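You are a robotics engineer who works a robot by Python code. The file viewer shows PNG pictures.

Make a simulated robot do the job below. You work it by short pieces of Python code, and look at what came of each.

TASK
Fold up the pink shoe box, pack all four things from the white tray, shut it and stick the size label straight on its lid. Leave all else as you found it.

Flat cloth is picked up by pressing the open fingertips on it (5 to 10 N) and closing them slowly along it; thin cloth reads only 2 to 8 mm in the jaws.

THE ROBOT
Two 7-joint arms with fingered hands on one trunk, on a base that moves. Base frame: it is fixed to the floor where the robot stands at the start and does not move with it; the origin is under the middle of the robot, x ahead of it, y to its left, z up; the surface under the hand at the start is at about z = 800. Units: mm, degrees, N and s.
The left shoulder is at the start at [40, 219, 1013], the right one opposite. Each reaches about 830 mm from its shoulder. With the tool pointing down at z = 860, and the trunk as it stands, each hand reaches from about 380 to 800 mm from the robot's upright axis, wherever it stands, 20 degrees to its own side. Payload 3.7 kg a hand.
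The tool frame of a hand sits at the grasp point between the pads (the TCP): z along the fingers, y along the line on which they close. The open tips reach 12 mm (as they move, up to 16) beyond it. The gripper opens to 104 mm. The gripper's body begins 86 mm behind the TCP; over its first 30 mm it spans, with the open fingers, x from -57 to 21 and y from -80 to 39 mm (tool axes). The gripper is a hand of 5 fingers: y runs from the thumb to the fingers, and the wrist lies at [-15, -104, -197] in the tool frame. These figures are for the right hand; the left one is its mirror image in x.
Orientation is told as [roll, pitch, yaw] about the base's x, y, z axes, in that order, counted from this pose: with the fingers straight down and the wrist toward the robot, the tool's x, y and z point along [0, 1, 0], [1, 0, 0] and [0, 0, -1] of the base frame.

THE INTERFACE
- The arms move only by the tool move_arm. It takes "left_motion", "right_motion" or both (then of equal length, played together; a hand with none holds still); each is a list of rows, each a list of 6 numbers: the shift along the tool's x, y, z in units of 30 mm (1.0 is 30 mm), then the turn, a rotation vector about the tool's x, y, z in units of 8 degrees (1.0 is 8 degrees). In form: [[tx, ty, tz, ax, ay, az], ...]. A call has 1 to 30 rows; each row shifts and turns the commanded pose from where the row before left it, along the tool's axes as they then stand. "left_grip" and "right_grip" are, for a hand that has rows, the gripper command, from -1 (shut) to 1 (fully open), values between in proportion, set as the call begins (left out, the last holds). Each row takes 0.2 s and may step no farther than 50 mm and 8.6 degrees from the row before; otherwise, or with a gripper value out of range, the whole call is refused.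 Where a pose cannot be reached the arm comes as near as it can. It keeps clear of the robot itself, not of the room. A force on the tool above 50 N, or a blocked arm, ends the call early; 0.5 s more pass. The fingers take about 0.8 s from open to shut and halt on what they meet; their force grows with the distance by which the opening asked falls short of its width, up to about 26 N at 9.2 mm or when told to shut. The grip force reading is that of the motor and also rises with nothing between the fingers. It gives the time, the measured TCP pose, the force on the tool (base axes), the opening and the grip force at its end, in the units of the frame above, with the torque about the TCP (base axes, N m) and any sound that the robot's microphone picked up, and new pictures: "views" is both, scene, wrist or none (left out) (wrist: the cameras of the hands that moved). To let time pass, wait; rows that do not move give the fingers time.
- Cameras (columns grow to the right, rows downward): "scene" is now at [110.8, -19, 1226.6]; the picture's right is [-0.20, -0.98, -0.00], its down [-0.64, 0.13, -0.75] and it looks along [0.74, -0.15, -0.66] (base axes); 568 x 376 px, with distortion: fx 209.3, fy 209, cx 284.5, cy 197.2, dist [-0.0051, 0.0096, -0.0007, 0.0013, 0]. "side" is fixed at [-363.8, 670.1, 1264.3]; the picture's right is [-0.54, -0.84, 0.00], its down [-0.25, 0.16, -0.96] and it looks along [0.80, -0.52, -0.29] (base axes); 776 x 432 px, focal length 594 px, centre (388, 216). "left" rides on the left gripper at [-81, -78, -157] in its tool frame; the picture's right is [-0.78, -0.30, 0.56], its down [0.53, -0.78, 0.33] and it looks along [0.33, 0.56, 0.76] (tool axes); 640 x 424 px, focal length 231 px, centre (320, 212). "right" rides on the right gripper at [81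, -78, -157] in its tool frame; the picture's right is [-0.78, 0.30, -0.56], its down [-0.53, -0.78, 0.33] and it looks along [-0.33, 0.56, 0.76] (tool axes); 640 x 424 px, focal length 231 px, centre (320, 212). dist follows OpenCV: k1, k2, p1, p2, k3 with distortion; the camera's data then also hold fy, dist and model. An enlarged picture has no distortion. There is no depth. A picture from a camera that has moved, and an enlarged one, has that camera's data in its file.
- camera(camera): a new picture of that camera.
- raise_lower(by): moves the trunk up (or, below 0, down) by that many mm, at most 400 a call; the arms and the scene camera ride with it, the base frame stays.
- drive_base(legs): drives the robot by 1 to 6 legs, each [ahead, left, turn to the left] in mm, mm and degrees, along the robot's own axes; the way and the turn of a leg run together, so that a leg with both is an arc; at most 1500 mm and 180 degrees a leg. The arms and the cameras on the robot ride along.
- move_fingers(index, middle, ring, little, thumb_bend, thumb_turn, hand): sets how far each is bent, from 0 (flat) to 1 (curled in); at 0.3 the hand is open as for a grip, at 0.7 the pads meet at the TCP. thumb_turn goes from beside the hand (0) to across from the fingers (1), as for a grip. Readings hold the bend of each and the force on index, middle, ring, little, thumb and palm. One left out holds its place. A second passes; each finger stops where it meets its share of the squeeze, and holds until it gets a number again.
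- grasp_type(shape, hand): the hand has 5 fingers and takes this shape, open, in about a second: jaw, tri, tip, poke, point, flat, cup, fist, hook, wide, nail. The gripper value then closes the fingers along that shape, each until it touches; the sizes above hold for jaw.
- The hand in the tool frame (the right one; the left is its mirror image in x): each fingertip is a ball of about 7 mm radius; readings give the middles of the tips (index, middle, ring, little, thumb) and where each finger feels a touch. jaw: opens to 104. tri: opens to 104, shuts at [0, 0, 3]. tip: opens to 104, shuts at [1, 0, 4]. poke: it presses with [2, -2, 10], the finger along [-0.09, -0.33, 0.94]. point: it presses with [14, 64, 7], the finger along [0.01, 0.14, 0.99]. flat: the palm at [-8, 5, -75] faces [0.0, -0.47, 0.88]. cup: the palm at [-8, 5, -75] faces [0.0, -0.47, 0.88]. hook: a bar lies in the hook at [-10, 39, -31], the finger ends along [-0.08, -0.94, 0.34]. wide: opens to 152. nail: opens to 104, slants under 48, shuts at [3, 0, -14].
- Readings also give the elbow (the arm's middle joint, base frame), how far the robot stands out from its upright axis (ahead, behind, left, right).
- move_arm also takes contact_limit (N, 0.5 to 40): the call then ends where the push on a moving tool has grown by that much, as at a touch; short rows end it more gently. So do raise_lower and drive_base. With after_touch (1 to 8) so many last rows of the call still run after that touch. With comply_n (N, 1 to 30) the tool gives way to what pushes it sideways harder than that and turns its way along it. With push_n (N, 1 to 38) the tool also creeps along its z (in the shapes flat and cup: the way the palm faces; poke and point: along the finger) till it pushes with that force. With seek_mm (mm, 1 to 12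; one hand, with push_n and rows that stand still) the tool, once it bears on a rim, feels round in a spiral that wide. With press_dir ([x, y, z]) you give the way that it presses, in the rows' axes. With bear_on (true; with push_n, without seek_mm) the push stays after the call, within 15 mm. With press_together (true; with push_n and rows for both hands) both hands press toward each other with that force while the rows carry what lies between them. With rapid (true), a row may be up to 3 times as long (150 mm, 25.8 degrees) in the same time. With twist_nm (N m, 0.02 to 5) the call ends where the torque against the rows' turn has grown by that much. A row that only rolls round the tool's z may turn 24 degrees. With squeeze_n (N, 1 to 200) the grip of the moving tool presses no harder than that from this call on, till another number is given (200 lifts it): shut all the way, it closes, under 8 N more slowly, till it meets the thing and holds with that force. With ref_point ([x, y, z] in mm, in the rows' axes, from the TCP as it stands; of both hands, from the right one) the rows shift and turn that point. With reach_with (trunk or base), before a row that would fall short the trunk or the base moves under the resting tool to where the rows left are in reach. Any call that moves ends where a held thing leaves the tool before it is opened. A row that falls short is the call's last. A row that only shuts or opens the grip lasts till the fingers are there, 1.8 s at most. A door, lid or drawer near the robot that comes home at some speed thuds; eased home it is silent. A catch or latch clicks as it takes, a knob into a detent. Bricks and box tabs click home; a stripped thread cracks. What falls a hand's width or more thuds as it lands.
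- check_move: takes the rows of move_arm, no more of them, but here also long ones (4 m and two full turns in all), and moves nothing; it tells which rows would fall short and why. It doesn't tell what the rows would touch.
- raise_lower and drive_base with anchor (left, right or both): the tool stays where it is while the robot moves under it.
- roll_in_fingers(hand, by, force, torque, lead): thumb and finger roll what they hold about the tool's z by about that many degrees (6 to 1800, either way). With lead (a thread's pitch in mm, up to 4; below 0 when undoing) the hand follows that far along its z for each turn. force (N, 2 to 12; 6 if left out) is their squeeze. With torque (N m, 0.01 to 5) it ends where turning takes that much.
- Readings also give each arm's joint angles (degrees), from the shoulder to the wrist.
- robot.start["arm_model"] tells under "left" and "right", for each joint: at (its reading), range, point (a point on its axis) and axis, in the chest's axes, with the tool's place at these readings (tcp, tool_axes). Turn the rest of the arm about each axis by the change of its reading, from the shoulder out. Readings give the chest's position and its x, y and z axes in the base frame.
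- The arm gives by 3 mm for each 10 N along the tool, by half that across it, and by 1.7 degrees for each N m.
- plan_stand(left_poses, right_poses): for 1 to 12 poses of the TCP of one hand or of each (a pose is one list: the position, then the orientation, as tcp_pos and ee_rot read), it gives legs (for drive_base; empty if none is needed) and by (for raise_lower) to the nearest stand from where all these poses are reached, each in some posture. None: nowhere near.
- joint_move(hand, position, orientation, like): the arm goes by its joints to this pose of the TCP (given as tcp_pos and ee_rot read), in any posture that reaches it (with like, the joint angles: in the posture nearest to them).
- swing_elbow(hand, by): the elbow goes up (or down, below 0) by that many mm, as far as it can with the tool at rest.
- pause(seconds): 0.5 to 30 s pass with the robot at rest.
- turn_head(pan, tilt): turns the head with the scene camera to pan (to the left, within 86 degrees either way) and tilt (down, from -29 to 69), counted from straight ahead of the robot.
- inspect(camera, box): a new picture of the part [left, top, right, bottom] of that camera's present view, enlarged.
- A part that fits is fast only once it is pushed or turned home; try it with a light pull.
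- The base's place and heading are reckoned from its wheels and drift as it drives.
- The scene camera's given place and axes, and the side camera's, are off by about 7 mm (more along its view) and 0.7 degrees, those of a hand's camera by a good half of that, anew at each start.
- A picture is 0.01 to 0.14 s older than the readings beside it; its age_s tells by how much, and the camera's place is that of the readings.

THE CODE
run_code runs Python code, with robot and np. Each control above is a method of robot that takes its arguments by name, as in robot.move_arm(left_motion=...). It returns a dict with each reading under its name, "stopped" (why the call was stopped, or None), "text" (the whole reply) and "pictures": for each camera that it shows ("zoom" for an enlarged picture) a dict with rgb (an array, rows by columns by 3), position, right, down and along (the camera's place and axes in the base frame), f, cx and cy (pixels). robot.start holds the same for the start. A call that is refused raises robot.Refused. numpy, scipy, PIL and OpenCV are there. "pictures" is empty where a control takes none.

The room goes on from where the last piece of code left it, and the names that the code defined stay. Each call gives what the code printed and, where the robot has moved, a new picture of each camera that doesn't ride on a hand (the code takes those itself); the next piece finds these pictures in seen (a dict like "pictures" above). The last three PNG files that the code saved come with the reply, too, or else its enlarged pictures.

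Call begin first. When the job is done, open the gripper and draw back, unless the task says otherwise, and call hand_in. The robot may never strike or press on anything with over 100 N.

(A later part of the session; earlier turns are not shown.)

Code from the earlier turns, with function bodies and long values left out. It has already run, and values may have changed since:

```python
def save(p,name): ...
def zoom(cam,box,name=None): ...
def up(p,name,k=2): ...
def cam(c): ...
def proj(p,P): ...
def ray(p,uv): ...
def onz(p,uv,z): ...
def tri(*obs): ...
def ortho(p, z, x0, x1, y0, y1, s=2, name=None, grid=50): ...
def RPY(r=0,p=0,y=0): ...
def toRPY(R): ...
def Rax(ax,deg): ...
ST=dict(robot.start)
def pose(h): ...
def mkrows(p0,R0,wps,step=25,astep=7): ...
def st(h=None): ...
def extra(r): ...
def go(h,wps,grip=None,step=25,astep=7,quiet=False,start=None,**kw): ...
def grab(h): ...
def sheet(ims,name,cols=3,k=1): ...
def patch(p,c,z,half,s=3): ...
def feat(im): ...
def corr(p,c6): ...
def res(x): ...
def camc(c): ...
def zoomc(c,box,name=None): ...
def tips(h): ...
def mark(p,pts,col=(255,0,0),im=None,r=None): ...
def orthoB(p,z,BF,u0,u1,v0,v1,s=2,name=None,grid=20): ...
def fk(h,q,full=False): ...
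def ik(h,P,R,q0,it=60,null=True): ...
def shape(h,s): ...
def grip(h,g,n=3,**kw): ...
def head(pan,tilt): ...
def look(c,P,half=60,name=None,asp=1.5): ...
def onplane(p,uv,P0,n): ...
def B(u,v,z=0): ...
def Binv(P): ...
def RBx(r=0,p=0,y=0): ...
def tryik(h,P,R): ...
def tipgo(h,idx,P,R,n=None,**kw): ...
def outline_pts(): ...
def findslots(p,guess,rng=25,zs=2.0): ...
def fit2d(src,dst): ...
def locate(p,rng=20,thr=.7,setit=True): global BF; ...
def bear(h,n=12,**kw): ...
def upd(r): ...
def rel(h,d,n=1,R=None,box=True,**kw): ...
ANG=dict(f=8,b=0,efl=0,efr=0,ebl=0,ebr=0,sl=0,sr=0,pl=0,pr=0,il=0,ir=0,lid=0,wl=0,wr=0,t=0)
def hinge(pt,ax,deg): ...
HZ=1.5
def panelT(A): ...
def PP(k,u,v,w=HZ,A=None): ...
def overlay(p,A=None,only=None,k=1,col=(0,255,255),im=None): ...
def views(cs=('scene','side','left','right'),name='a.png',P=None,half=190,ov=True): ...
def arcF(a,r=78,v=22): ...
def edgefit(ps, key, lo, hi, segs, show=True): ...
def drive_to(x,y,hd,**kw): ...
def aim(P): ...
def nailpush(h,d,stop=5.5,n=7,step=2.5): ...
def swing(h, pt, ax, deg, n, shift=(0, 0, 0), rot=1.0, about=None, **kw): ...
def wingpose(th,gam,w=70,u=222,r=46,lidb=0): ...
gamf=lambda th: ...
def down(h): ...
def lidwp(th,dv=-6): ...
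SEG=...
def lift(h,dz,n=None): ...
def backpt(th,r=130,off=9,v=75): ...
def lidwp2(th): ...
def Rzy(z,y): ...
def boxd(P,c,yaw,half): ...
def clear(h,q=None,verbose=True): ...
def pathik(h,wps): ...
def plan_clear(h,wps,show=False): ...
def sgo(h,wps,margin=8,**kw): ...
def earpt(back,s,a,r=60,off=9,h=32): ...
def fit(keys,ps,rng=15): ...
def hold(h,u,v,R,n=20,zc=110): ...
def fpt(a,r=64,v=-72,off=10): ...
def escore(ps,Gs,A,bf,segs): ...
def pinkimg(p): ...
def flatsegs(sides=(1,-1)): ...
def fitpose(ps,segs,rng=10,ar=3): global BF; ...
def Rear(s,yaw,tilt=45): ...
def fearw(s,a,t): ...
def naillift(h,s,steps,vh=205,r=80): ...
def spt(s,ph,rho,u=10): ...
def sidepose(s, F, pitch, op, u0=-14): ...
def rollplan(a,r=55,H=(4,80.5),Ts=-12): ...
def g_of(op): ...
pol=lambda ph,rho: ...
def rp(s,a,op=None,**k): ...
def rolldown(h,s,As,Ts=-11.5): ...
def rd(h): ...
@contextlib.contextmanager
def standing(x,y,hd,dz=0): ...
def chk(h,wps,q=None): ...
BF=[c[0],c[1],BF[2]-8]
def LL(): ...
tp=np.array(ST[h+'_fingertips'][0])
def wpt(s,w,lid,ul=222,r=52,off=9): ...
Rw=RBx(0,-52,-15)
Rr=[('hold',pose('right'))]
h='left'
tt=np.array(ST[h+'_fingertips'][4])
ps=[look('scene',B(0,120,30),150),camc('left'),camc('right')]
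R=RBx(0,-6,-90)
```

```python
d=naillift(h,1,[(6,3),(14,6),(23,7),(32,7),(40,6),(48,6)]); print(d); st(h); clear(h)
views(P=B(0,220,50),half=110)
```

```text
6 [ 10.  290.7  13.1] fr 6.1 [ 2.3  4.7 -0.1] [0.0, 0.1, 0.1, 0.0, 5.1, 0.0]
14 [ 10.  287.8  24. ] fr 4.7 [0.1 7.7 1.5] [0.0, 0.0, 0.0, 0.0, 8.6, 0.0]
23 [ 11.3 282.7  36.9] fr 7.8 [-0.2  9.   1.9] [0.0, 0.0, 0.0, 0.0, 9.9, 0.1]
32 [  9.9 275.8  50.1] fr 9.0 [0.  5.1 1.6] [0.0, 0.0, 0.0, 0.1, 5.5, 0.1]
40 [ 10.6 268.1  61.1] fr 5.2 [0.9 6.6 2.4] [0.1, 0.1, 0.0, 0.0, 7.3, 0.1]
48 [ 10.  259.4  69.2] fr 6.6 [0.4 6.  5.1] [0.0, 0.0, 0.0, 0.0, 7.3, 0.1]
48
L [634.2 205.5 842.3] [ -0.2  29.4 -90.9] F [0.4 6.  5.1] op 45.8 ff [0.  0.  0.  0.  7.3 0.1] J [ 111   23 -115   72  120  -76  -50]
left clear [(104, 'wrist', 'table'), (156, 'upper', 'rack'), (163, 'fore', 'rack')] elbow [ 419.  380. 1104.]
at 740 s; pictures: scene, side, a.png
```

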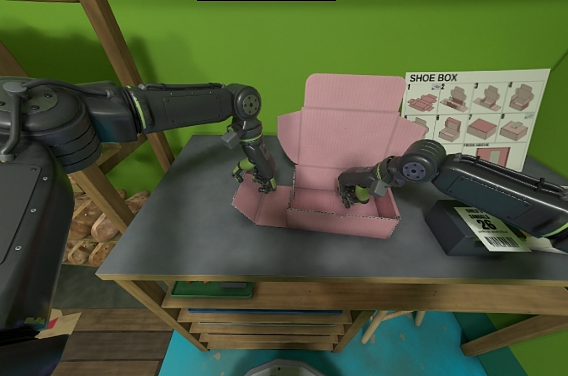

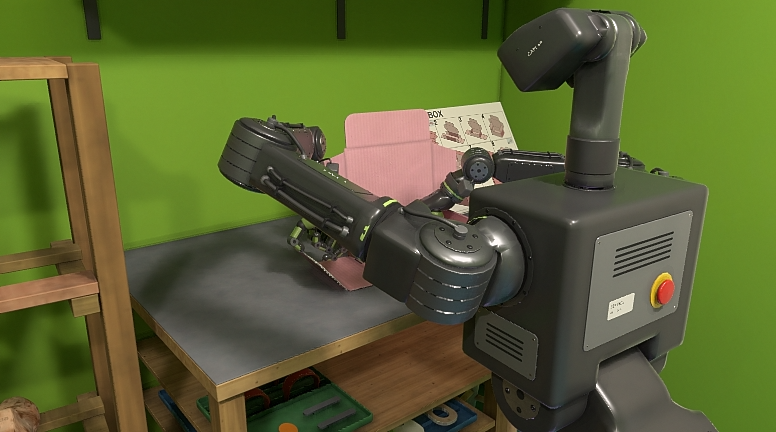

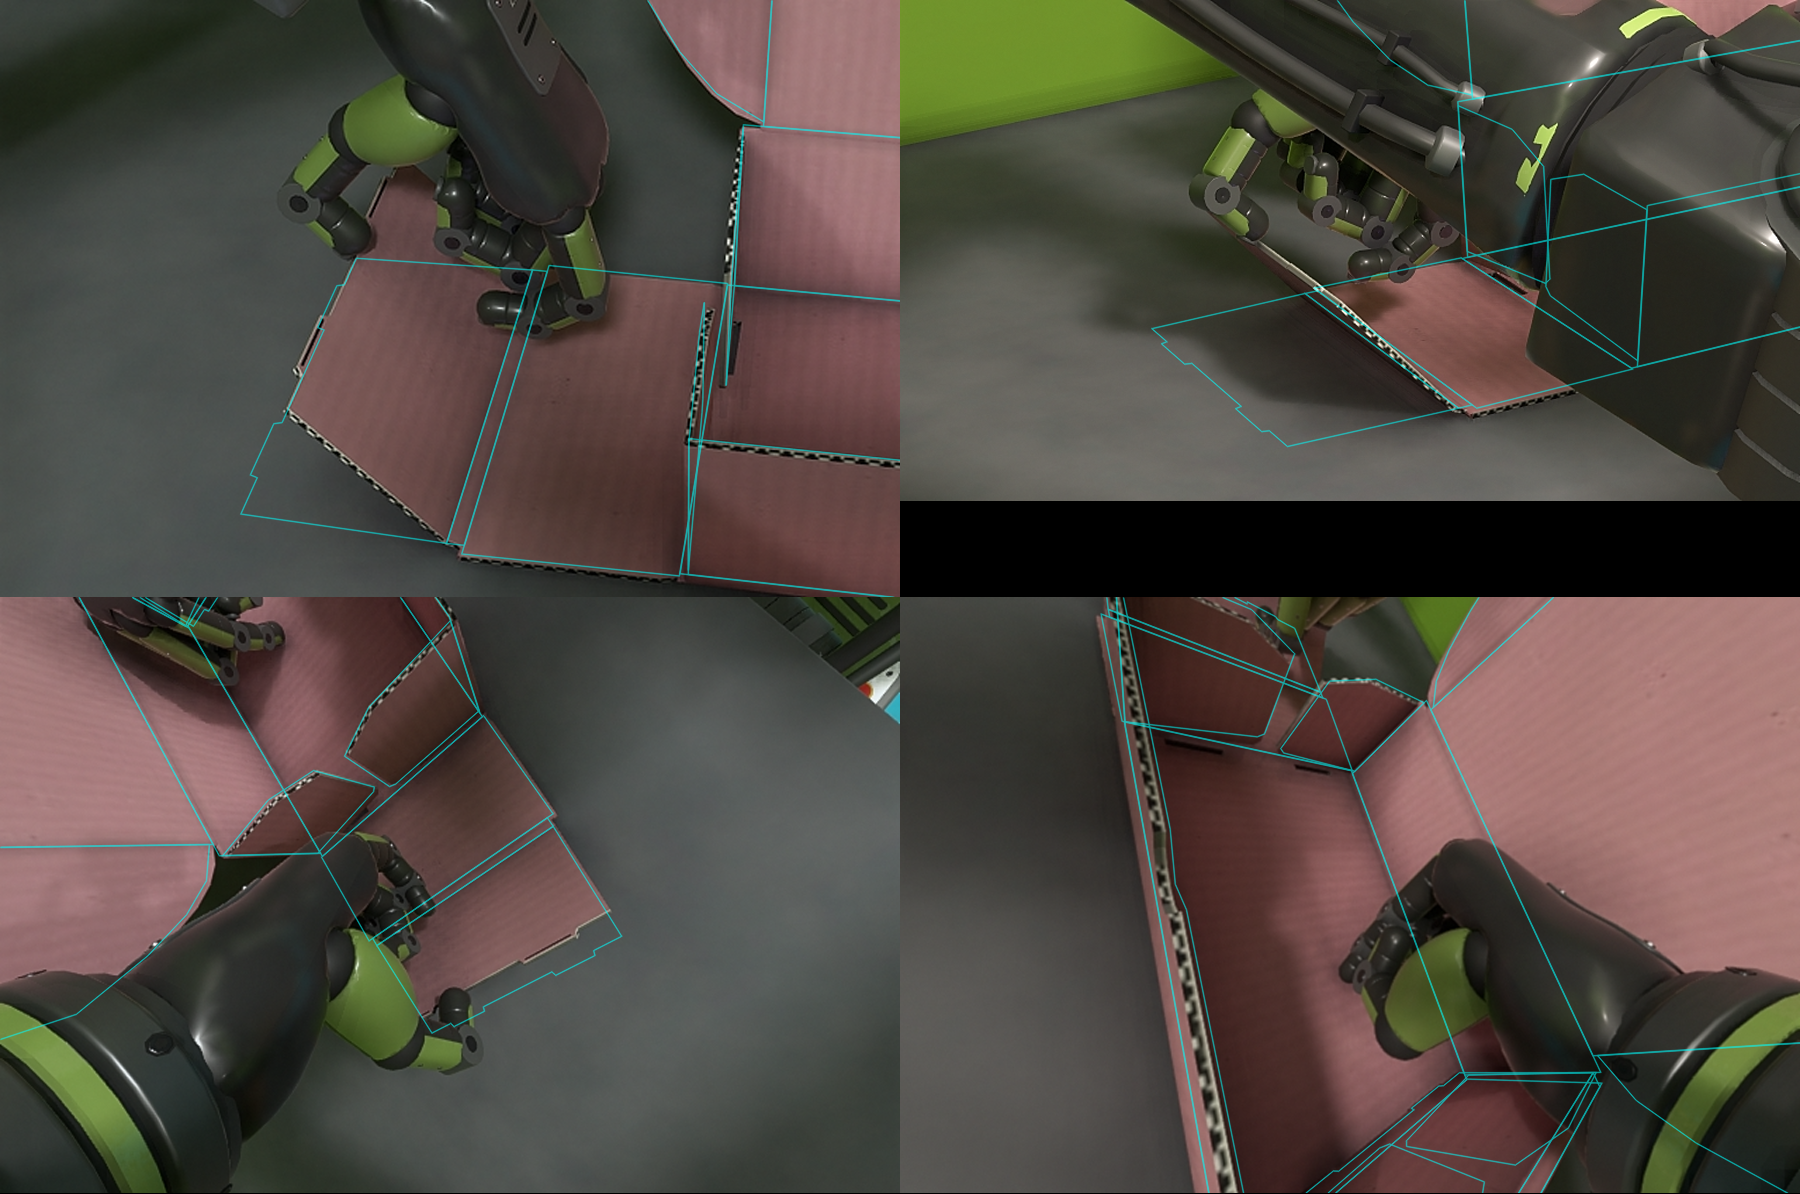

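```python
def naillift2(h,s,a0,steps,vh=205,r=80,ft=6):
    done=a0
    for a1,rot in steps:
        c=lambda a:B(0,s*(vh+r*np.cos(np.radians(a))),HZ+r*np.sin(np.radians(a)))
        p,R=pose(h); t=p+R@(np.array(ST[h+'_fingertips'][4])+[0,5,6]); ax=Rax('z',BF[2])@np.array([s,0,0.])
        er=Rax('z',BF[2])@np.array([0,s*np.cos(np.radians(a0)),np.sin(np.radians(a0))]); fr=np.array(ST[h+'_force'])@er
        dr=float(np.clip((fr-ft)*.35,-1.5,1.0)); w=[]
        for i in range(1,6):
            k=i/5; Q=Rax(ax,rot*k); w.append((t+c(a0+(a1-a0)*k)-c(a0)+er*dr*k+Q@(p-t),Q@R,1))
        go(h,w,quiet=True); print(a1,Binv(tips(h))[4],'fr',round(fr,1),np.array(ST[h+'_force']),ST[h+'_finger forces'])
        if ST[h+'_finger forces'][4]<.6: return done
        a0=done=a1
    return done
d=naillift2(h,1,48,[(56,6),(64,6),(70,4)],ft=7)
if d==70:
    upd(robot.pause(seconds=1.5)); d=naillift2(h,1,70,[(56,-10),(42,-10),(30,-10)],ft=3)
p,R=pose(h); sgo(h,(p+Rax('z',BF[2])@np.array([0,25,35]),R)); sgo(h,(B(10,300,90),RBx(0,-9,-90)))
ps=[look('scene',B(0,220,30),110),camc('left')]; ANG.update(il=20); fit(['il'],ps,rng=20)
views(P=B(0,220,50),half=110)
```

```text
56 [  9.3 250.8  75.6] fr 7.8 [1.5 4.1 2.6] [0.1, 0.0, 0.0, 0.0, 4.7, 0.0]
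64 [ 10.4 238.4  82.9] fr 4.5 [0.6 4.6 5.8] [0.0, 0.1, 0.0, 0.0, 6.9, 0.0]
70 [  8.7 229.7  85.6] fr 7.2 [0.2 3.  4.8] [0.0, 0.0, 0.0, 0.0, 5.3, 0.1]
56 [  9.  248.6  76.5] fr 5.5 [-0.1  2.8  3.3] [0.0, 0.1, 0.0, 0.0, 4.6, 0.1]
42 [ 11.  262.7  63.8] fr 4.3 [1.3 3.6 3.2] [0.0, 0.0, 0.1, 0.1, 4.5, 0.0]
30 [  9.  275.2  50.3] fr 4.8 [0.2 3.4 2.1] [0.1, 0.1, 0.0, 0.0, 4.0, 0.1]
{'il': 32.0}
at 752 s; pictures: scene, side, a.png
```

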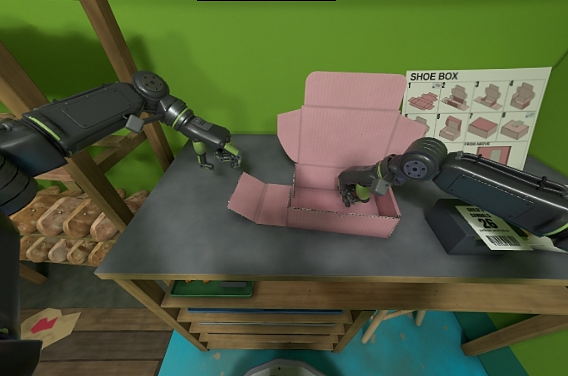

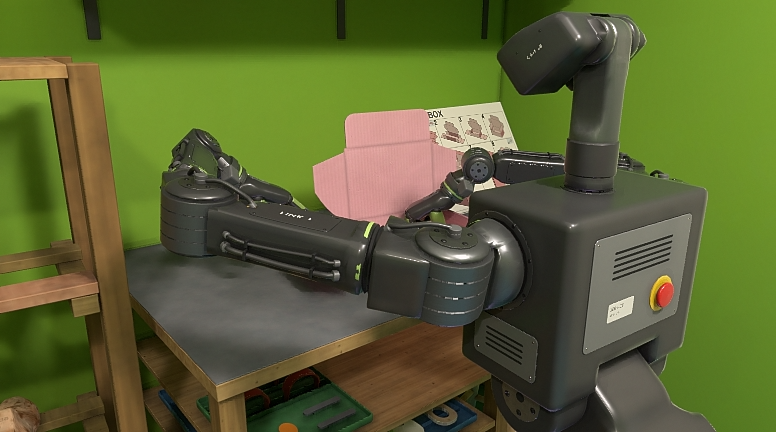

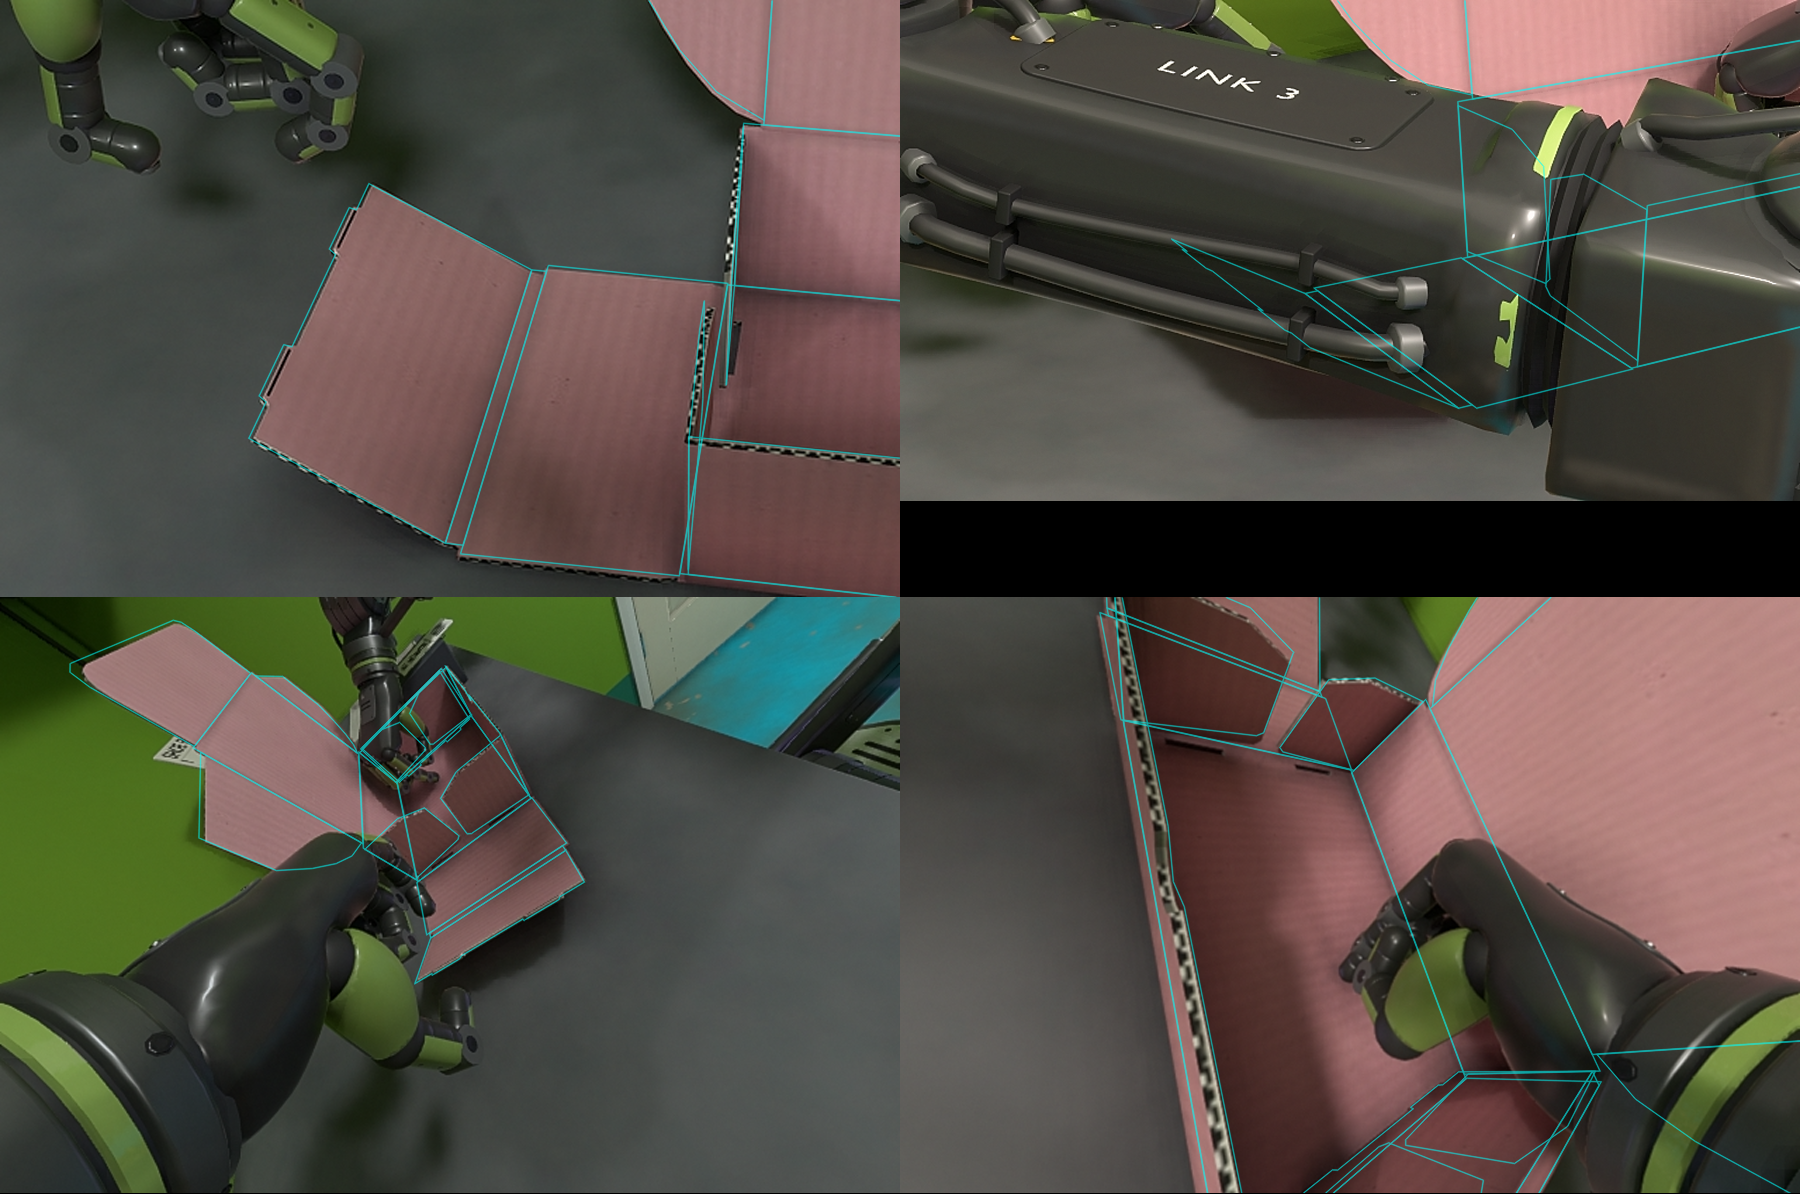

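```python
def ipt(s,sl,il,r=55,off=8.5,u=10):
    A=dict(ANG); n='l' if s>0 else 'r'; A['s'+n]=sl; A['p'+n]=il/2; A['i'+n]=il/2
    return PP('i'+n,u,s*(207.5+r),HZ-off,A)
R=RBx(0,-9,-90); tt=np.array(ST[h+'_fingertips'][4])
print([Binv(ipt(1,a,b)).round() for a,b in((0,30),(0,36),(10,45),(25,50),(50,52),(80,52))])
sgo(h,[(B(10,345,75)-R@tt,R),(B(10,345,14)-R@tt,R)],contact_limit=4); print(Binv(tips(h)))
```

```text
[array([ 10., 259.,  23.]), array([ 10., 257.,  29.]), array([ 10., 244.,  59.]), array([ 10., 220.,  90.]), array([ 10., 172., 123.]), array([ 10., 104., 131.])]
[[  9.1 287.6  22.4]
 [ 18.7 324.6  49.4]
 [ 34.7 329.1  57.7]
 [ 46.5 330.8  63.8]
 [  8.8 345.6  13.5]]
at 756 s; pictures: scene, side
```

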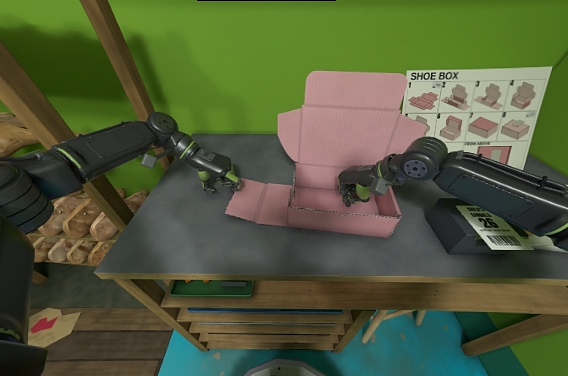

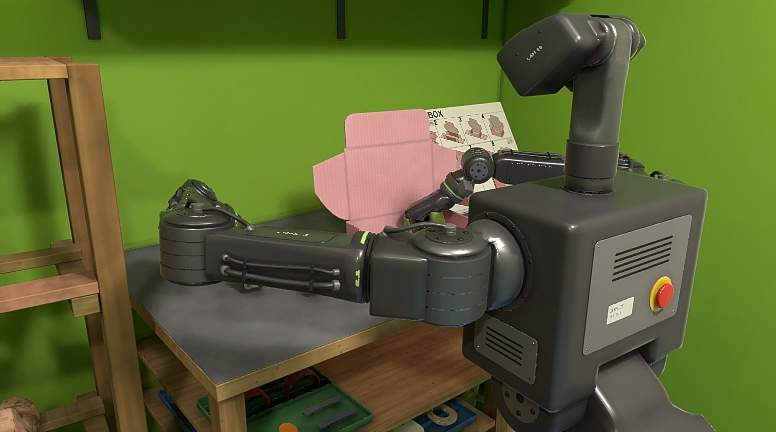

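```python
print(ST[h+'_finger forces'],ST[h+'_force'])
sgo(h,[(B(10,345,80)-R@tt,R),(B(10,291,80)-R@tt,R)])
ps=[look('scene',B(0,220,30),110),camc('left')]; fit(['il'],ps,rng=20)
e=Binv(PP('il',10,285)); print('end',e)
sgo(h,[(B(10,e[1]+13,60)-R@tt,R),(B(10,e[1]+13,max(12,e[2]-14))-R@tt,R)],contact_limit=3); print(Binv(tips(h)),ST[h+'_finger forces'])
views(P=B(0,220,50),half=110)
```

```text
[3.5, 0.0, 0.0, 0.0, 0.0, 0.0] [-1.0, 2.5, 2.1]
{'il': 27.0}
end [ 10.  276.6  36.7]
[[ 10.2 231.1  31.2]
 [ 19.4 269.6  58.5]
 [ 35.4 274.   67. ]
 [ 47.1 275.7  73.1]
 [  9.8 290.8  22.7]] [0.0, 0.0, 0.0, 0.1, 0.1, 0.1]
at 761 s; pictures: scene, side, a.png
```

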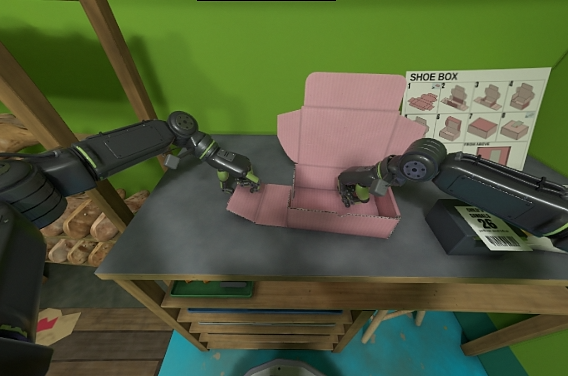

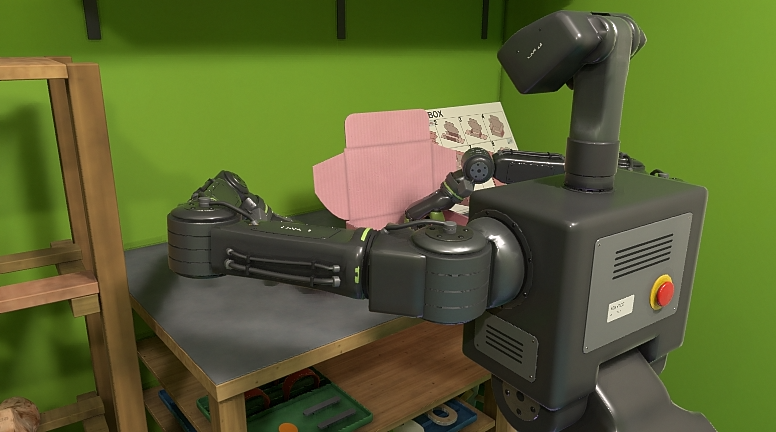

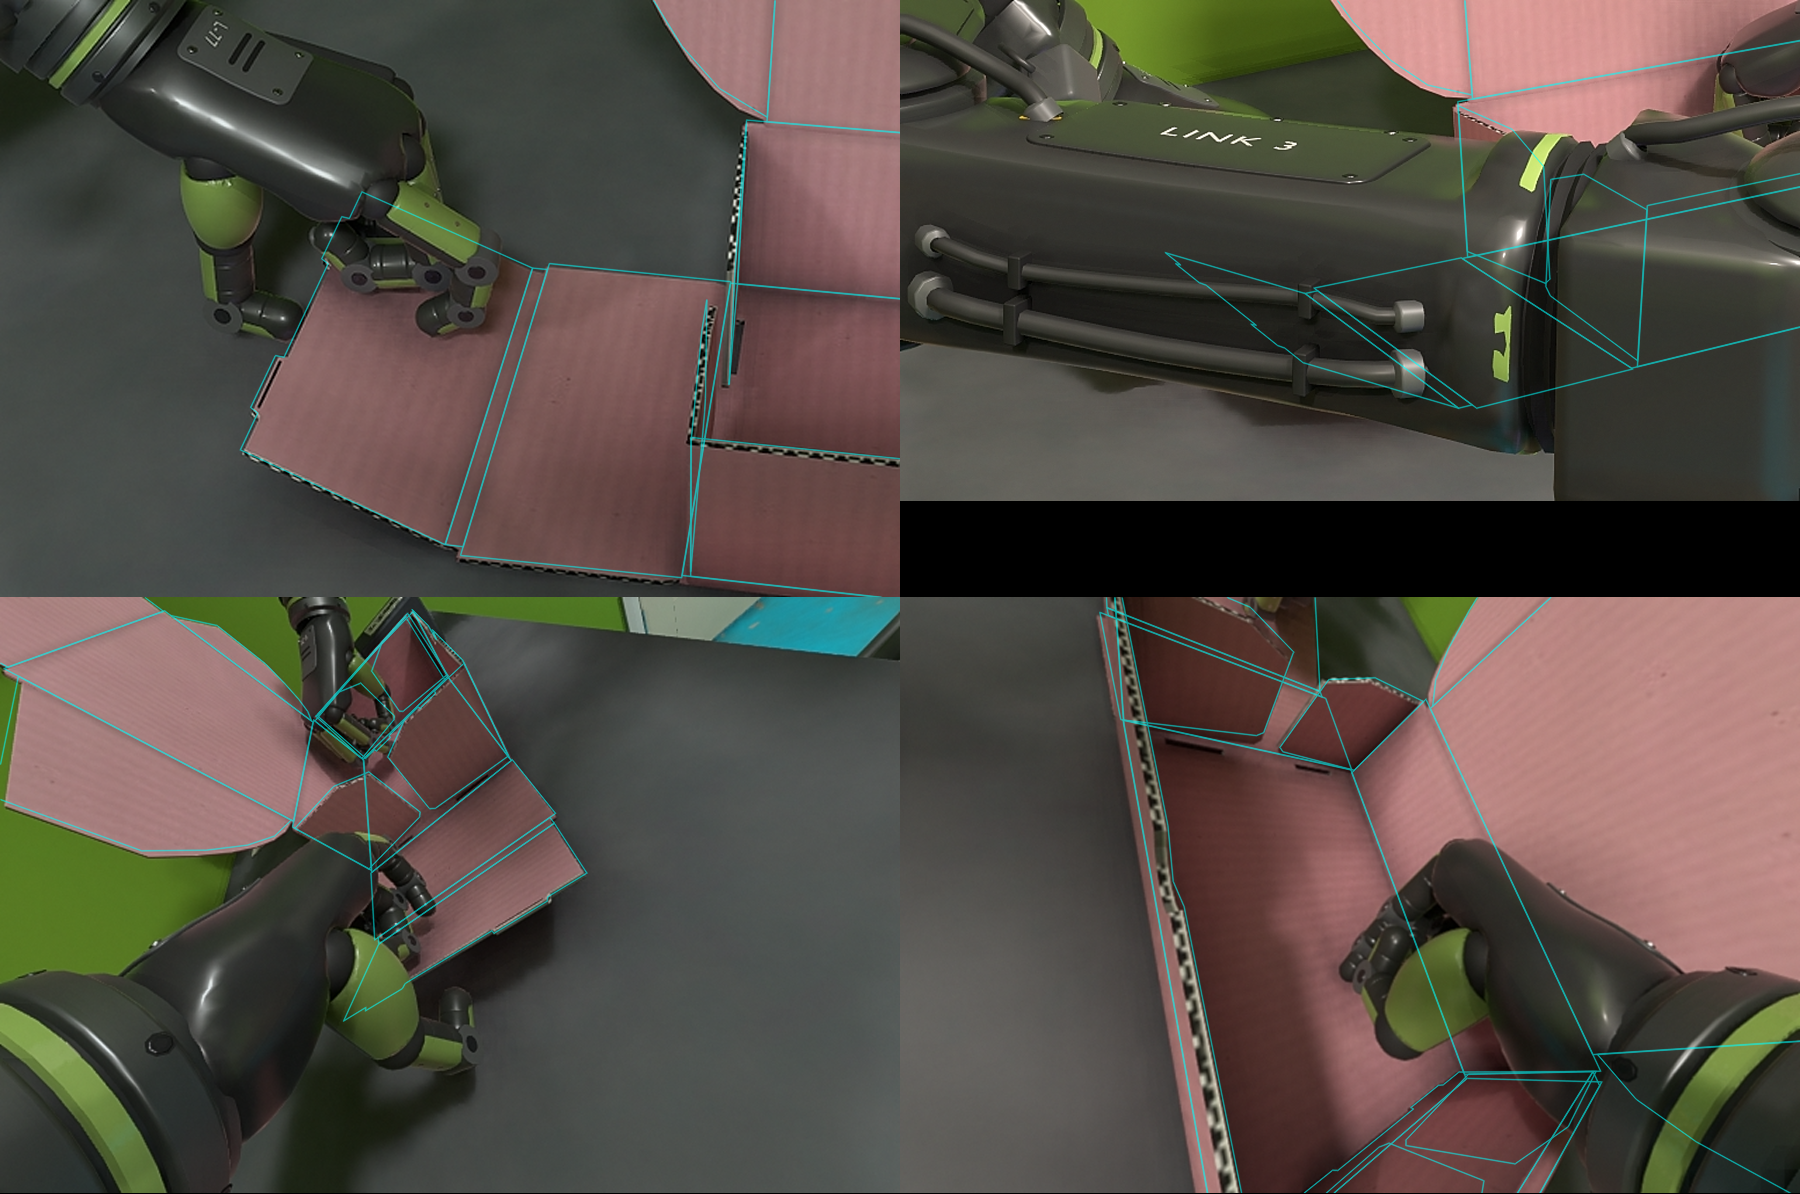

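```python
for sl,il in ((0,27),(3,34),(8,40),(16,45),(26,47),(37,47),(48,47),(59,47),(70,47),(80,47)):
    r=sgo(h,(ipt(1,sl,il,r=62)-R@tt,R,3),contact_limit=6); print(sl,Binv(tips(h))[4],ST[h+'_force'],ST[h+'_finger forces'])
    if r['stopped']: break
ANG.update(sl=sl,pl=il/2,il=il/2)
views(P=B(0,150,70),half=130)
```

```text
0 [  9.8 266.   22.6] [0.2, 0.2, -0.4] [0.0, 0.0, 0.1, 0.1, 0.0, 0.0]
3 [ 10.6 262.2  39.9] [0.7, -0.1, -1.2] [0.0, 0.1, 0.0, 0.0, 0.3, 0.0]
8 [  9.8 254.3  53.6] [0.6, 0.6, 0.1] [0.0, 0.1, 0.0, 0.0, 0.4, 0.0]
16 [ 10.9 239.9  78.6] [-0.3, 1.6, -0.7] [0.0, 0.1, 0.0, 0.0, 0.9, 0.0]
26 [  9.5 223.3  97.6] [0.1, 0.7, -0.2] [0.1, 0.0, 0.0, 0.0, 1.0, 0.0]
37 [  9.6 203.1 115.1] [-1.0, 1.0, -0.7] [0.0, 0.0, 0.1, 0.0, 1.0, 0.0]
48 [ 11.8 179.4 127.8] [-0.1, 0.5, 0.6] [0.1, 0.0, 0.0, 0.0, 1.1, 0.1]
59 [ 10.4 155.  136.6] [0.4, 0.1, 0.6] [0.1, 0.0, 0.0, 0.0, 1.0, 0.0]
70 [  8.2 126.2 141.3] [-0.9, 1.3, -0.6] [0.0, 0.0, 0.0, 0.0, 0.9, 0.0]
80 [ 10.6 108.1 140.1] [-0.7, 0.5, 1.0] [0.0, 0.1, 0.0, 0.0, 1.0, 0.1]
at 778 s; pictures: scene, side, a.png
```

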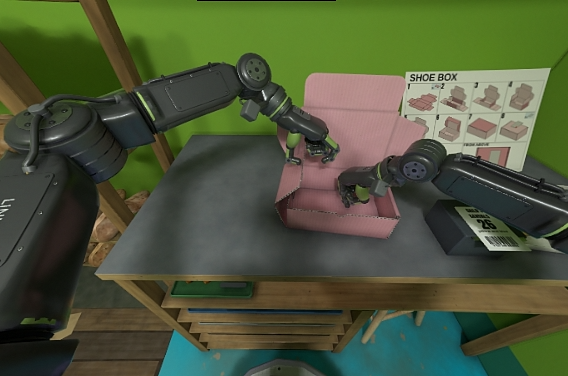

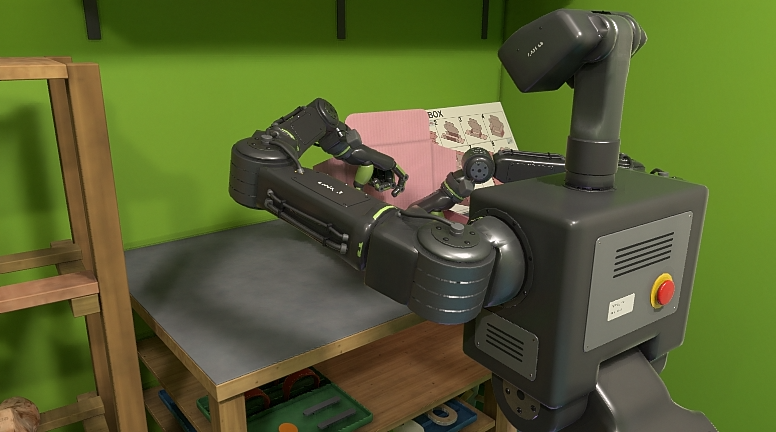

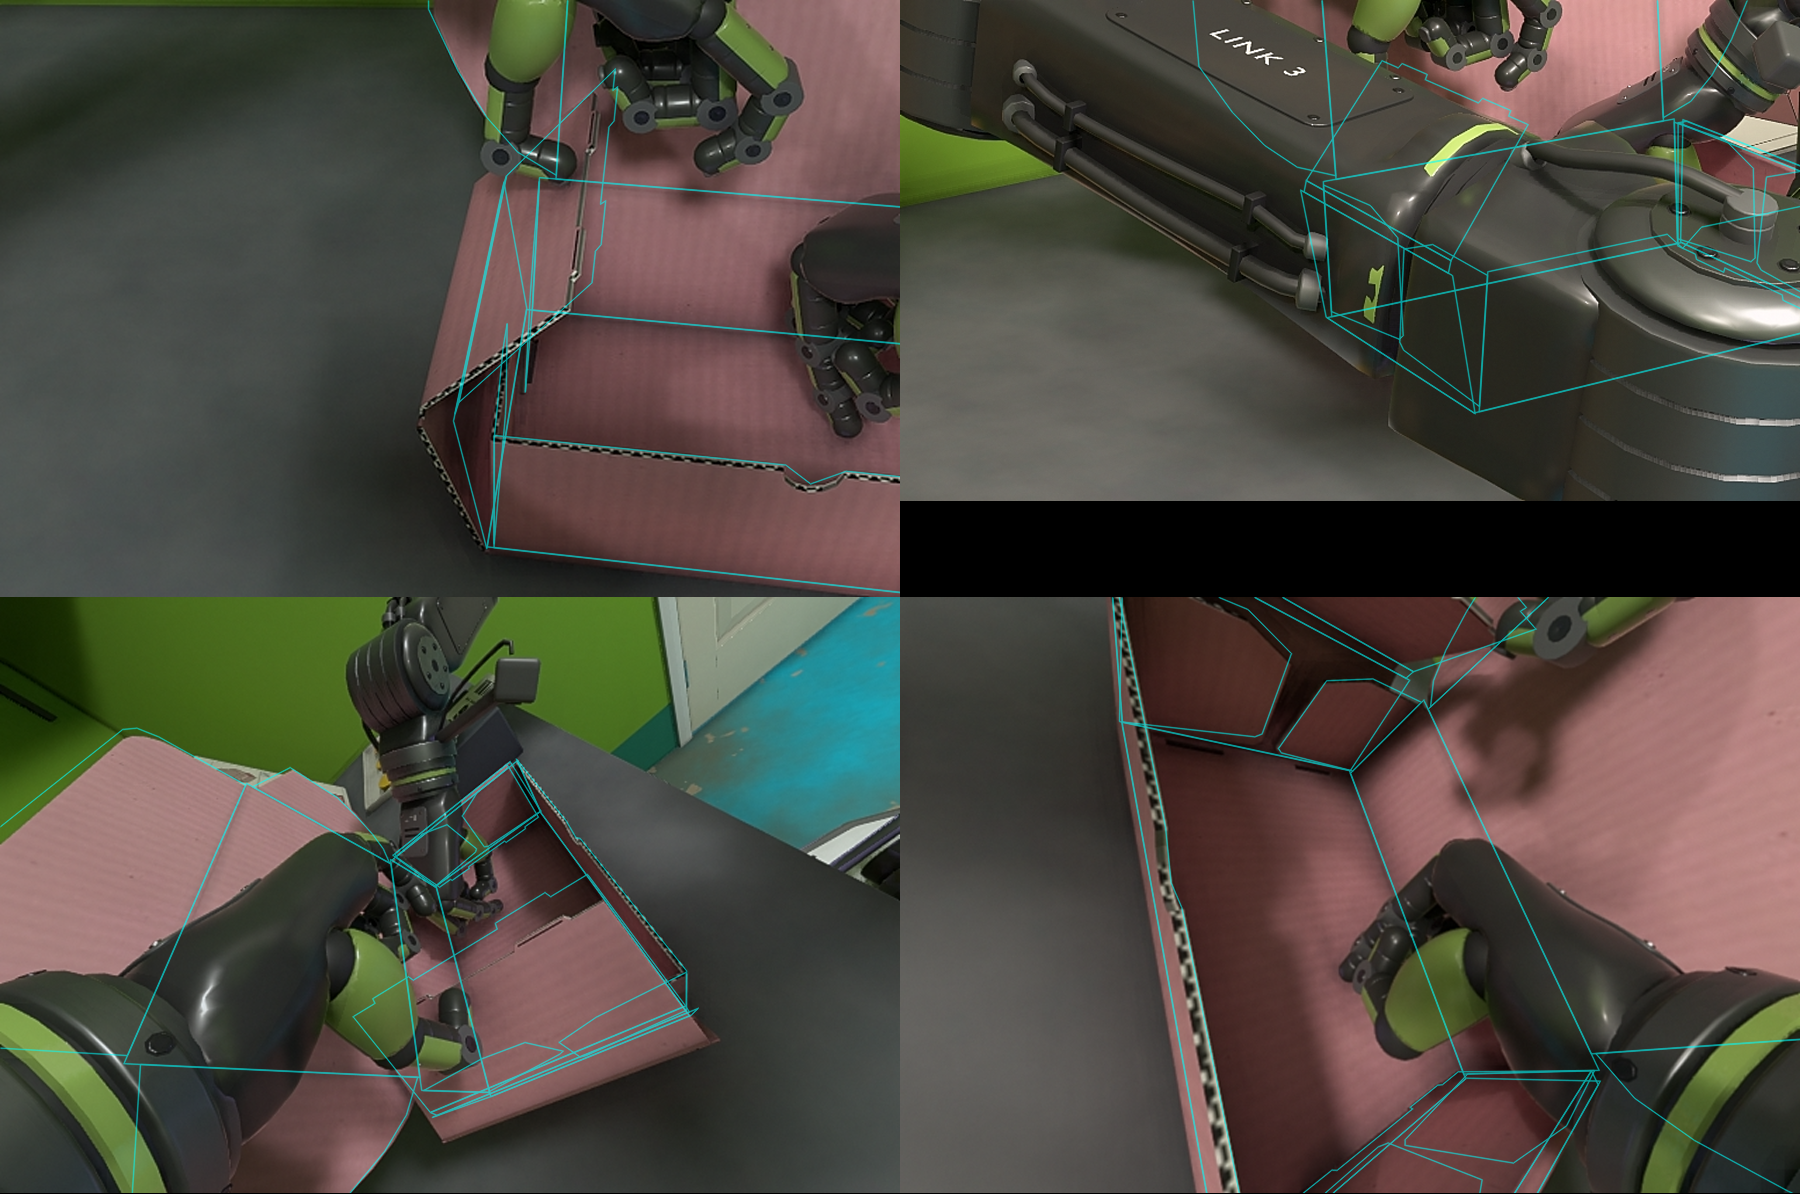

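```python
for v,z in ((97,133),(86,126)):
    r=sgo(h,(B(10,v,z)-R@tt,R,3),contact_limit=6); print(Binv(tips(h))[4],ST[h+'_force'],ST[h+'_finger forces'])
upd(robot.pause(seconds=1.5))
for v,z in ((108,136),(130,137),(152,134),(172,130),(190,126)):
    r=sgo(h,(B(10,v,z)-R@tt,R,3),contact_limit=6); print(Binv(tips(h))[4],ST[h+'_force'],ST[h+'_finger forces'])
    if max(ST[h+'_finger forces'])<.2: break
views(P=B(0,150,70),half=130,ov=False)
```

```text
[  8.6  96.7 133.2] [-0.2, 0.3, 1.5] [0.0, 0.0, 0.1, 0.1, 1.4, 0.0]
[  9.   86.1 125.5] [0.5, 0.0, 1.3] [0.0, 0.0, 0.1, 0.0, 1.4, 0.0]
[ 10.4 107.7 136.9] [0.5, 0.6, 0.1] [0.0, 0.0, 0.1, 0.0, 0.6, 0.1]
[ 11.5 129.3 137.2] [0.0, 0.8, -0.7] [0.1, 0.1, 0.0, 0.1, 0.4, 0.0]
[  7.3 151.6 134.8] [-0.2, 0.1, -0.3] [0.0, 0.0, 0.1, 0.0, 0.3, 0.0]
[ 11.  171.  130.1] [1.7, 0.0, -0.9] [0.1, 0.0, 0.0, 0.0, 0.2, 0.1]
[  9.8 188.3 124.5] [0.3, -0.2, 0.2] [0.2, 0.0, 0.2, 0.0, 0.0, 0.1]
at 789 s; pictures: scene, side, a.png
```

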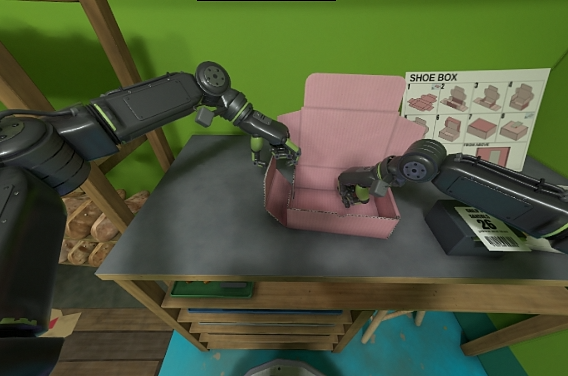

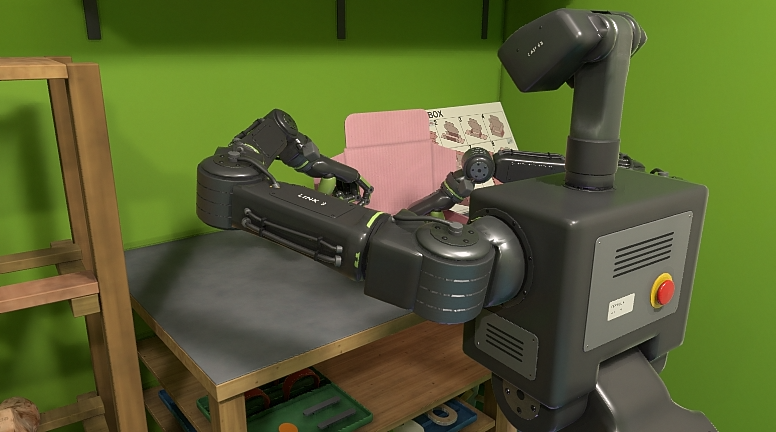

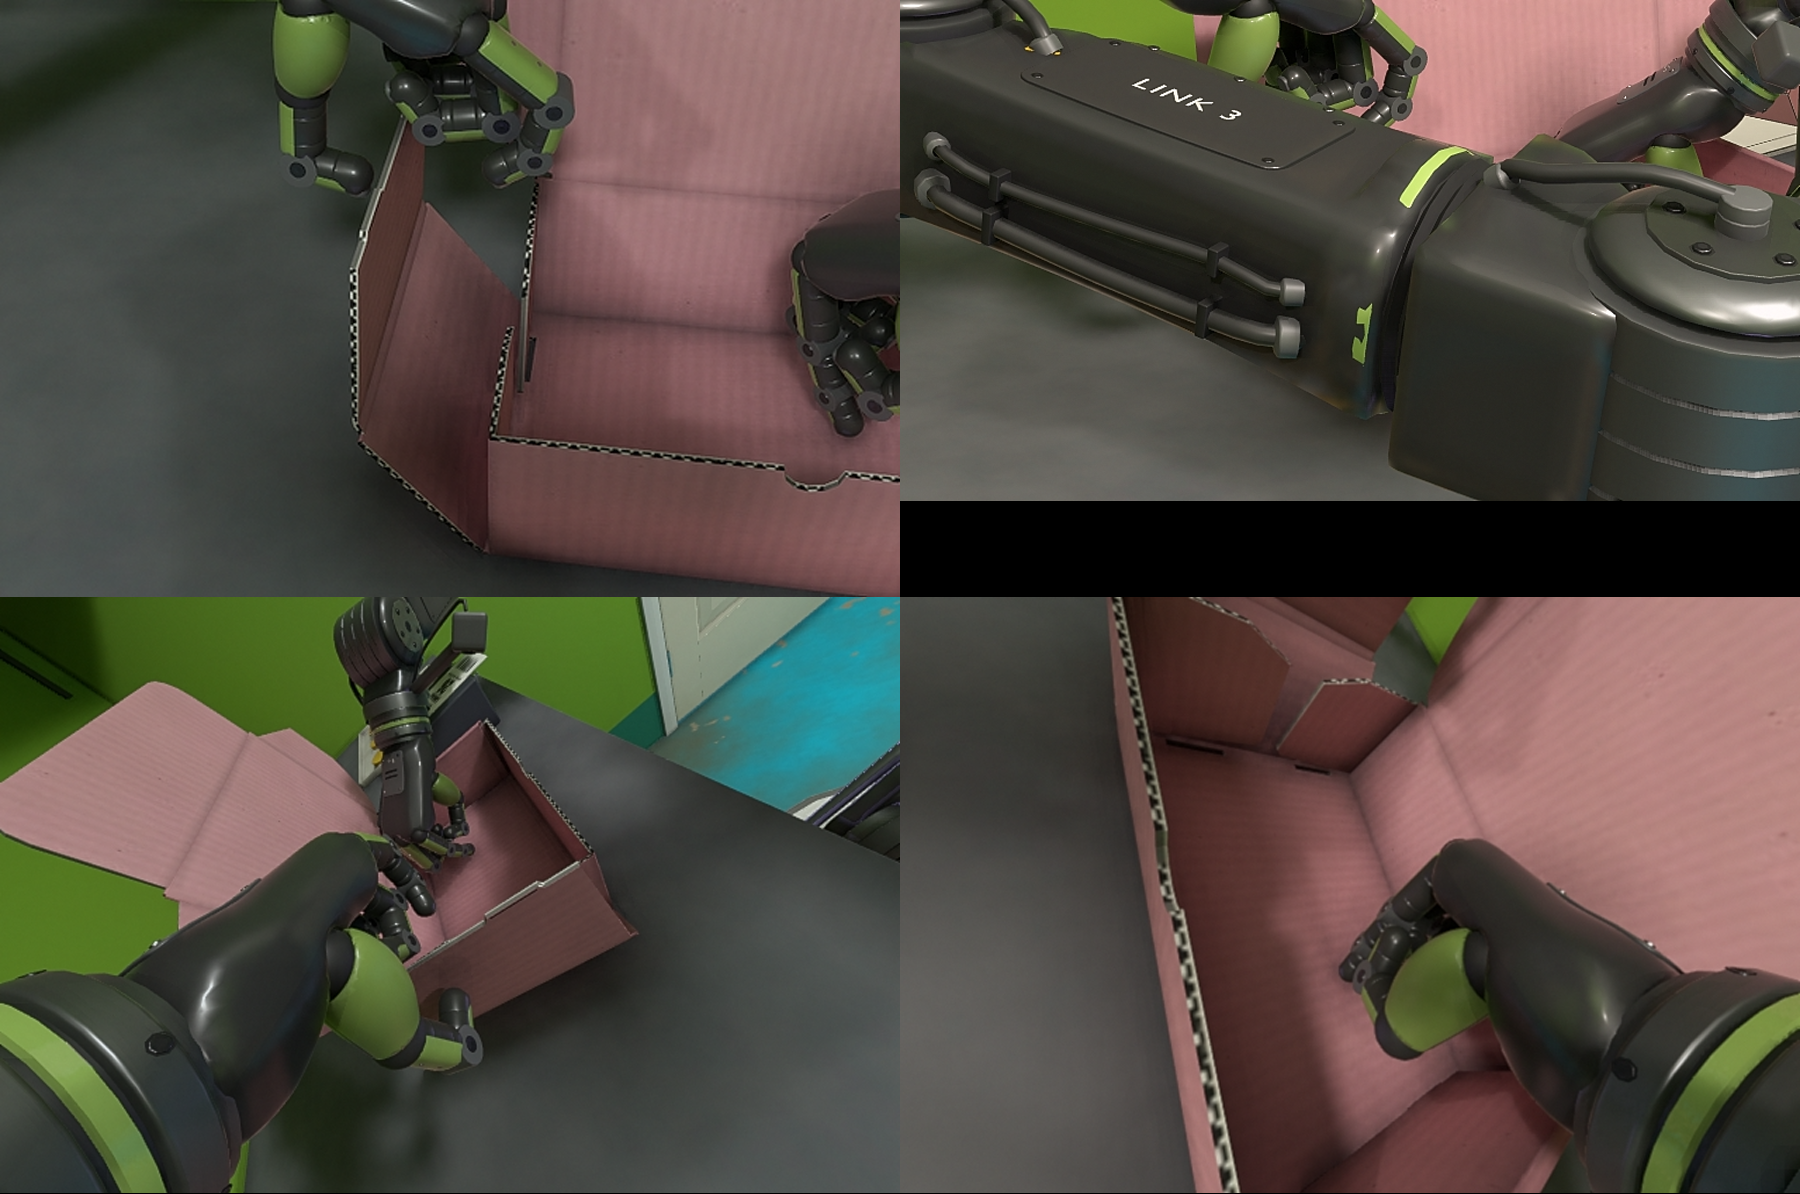

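```python
sgo(h,[(B(5,186,185)-R@tt,R),(B(-10,290,190)-R@tt,R)])
shape(h,'jaw'); grip(h,g_of(64),3)
sgo(h,[sidepose(1,(-115,165),40,64),sidepose(1,(-85,130),40,64)])
ps=[look('scene',B(0,160,70),130),camc('left')]; ANG.update(sl=50,pl=20,il=20); fit(['sl','il','sl','il'],ps,rng=12)
st(h); clear(h); print(Binv(tips(h)))
views(P=B(0,150,70),half=130)
```

```text
{'sl': 47.0, 'il': 30.0}
L [607.9 207.6 908.4] [ -0.1 -40.  -91.1] F [0.1 0.1 0.3] op 62.6 ff [0.  0.  0.  0.  0.  0.1] J [ 70  47 -58  75 145 -75 -73]
left clear [(54, 'fore', 'rack'), (75, 'upper', 'table'), (82, 'fore', 'table')] elbow [351. 492. 935.]
[[-20.9 208.7 128.7]
 [ -4.1 208.9 129.5]
 [ 13.  210.9 132.9]
 [ 27.1 217.6 144. ]
 [-15.5 270.6  79.5]]
at 795 s; pictures: scene, side, a.png
```

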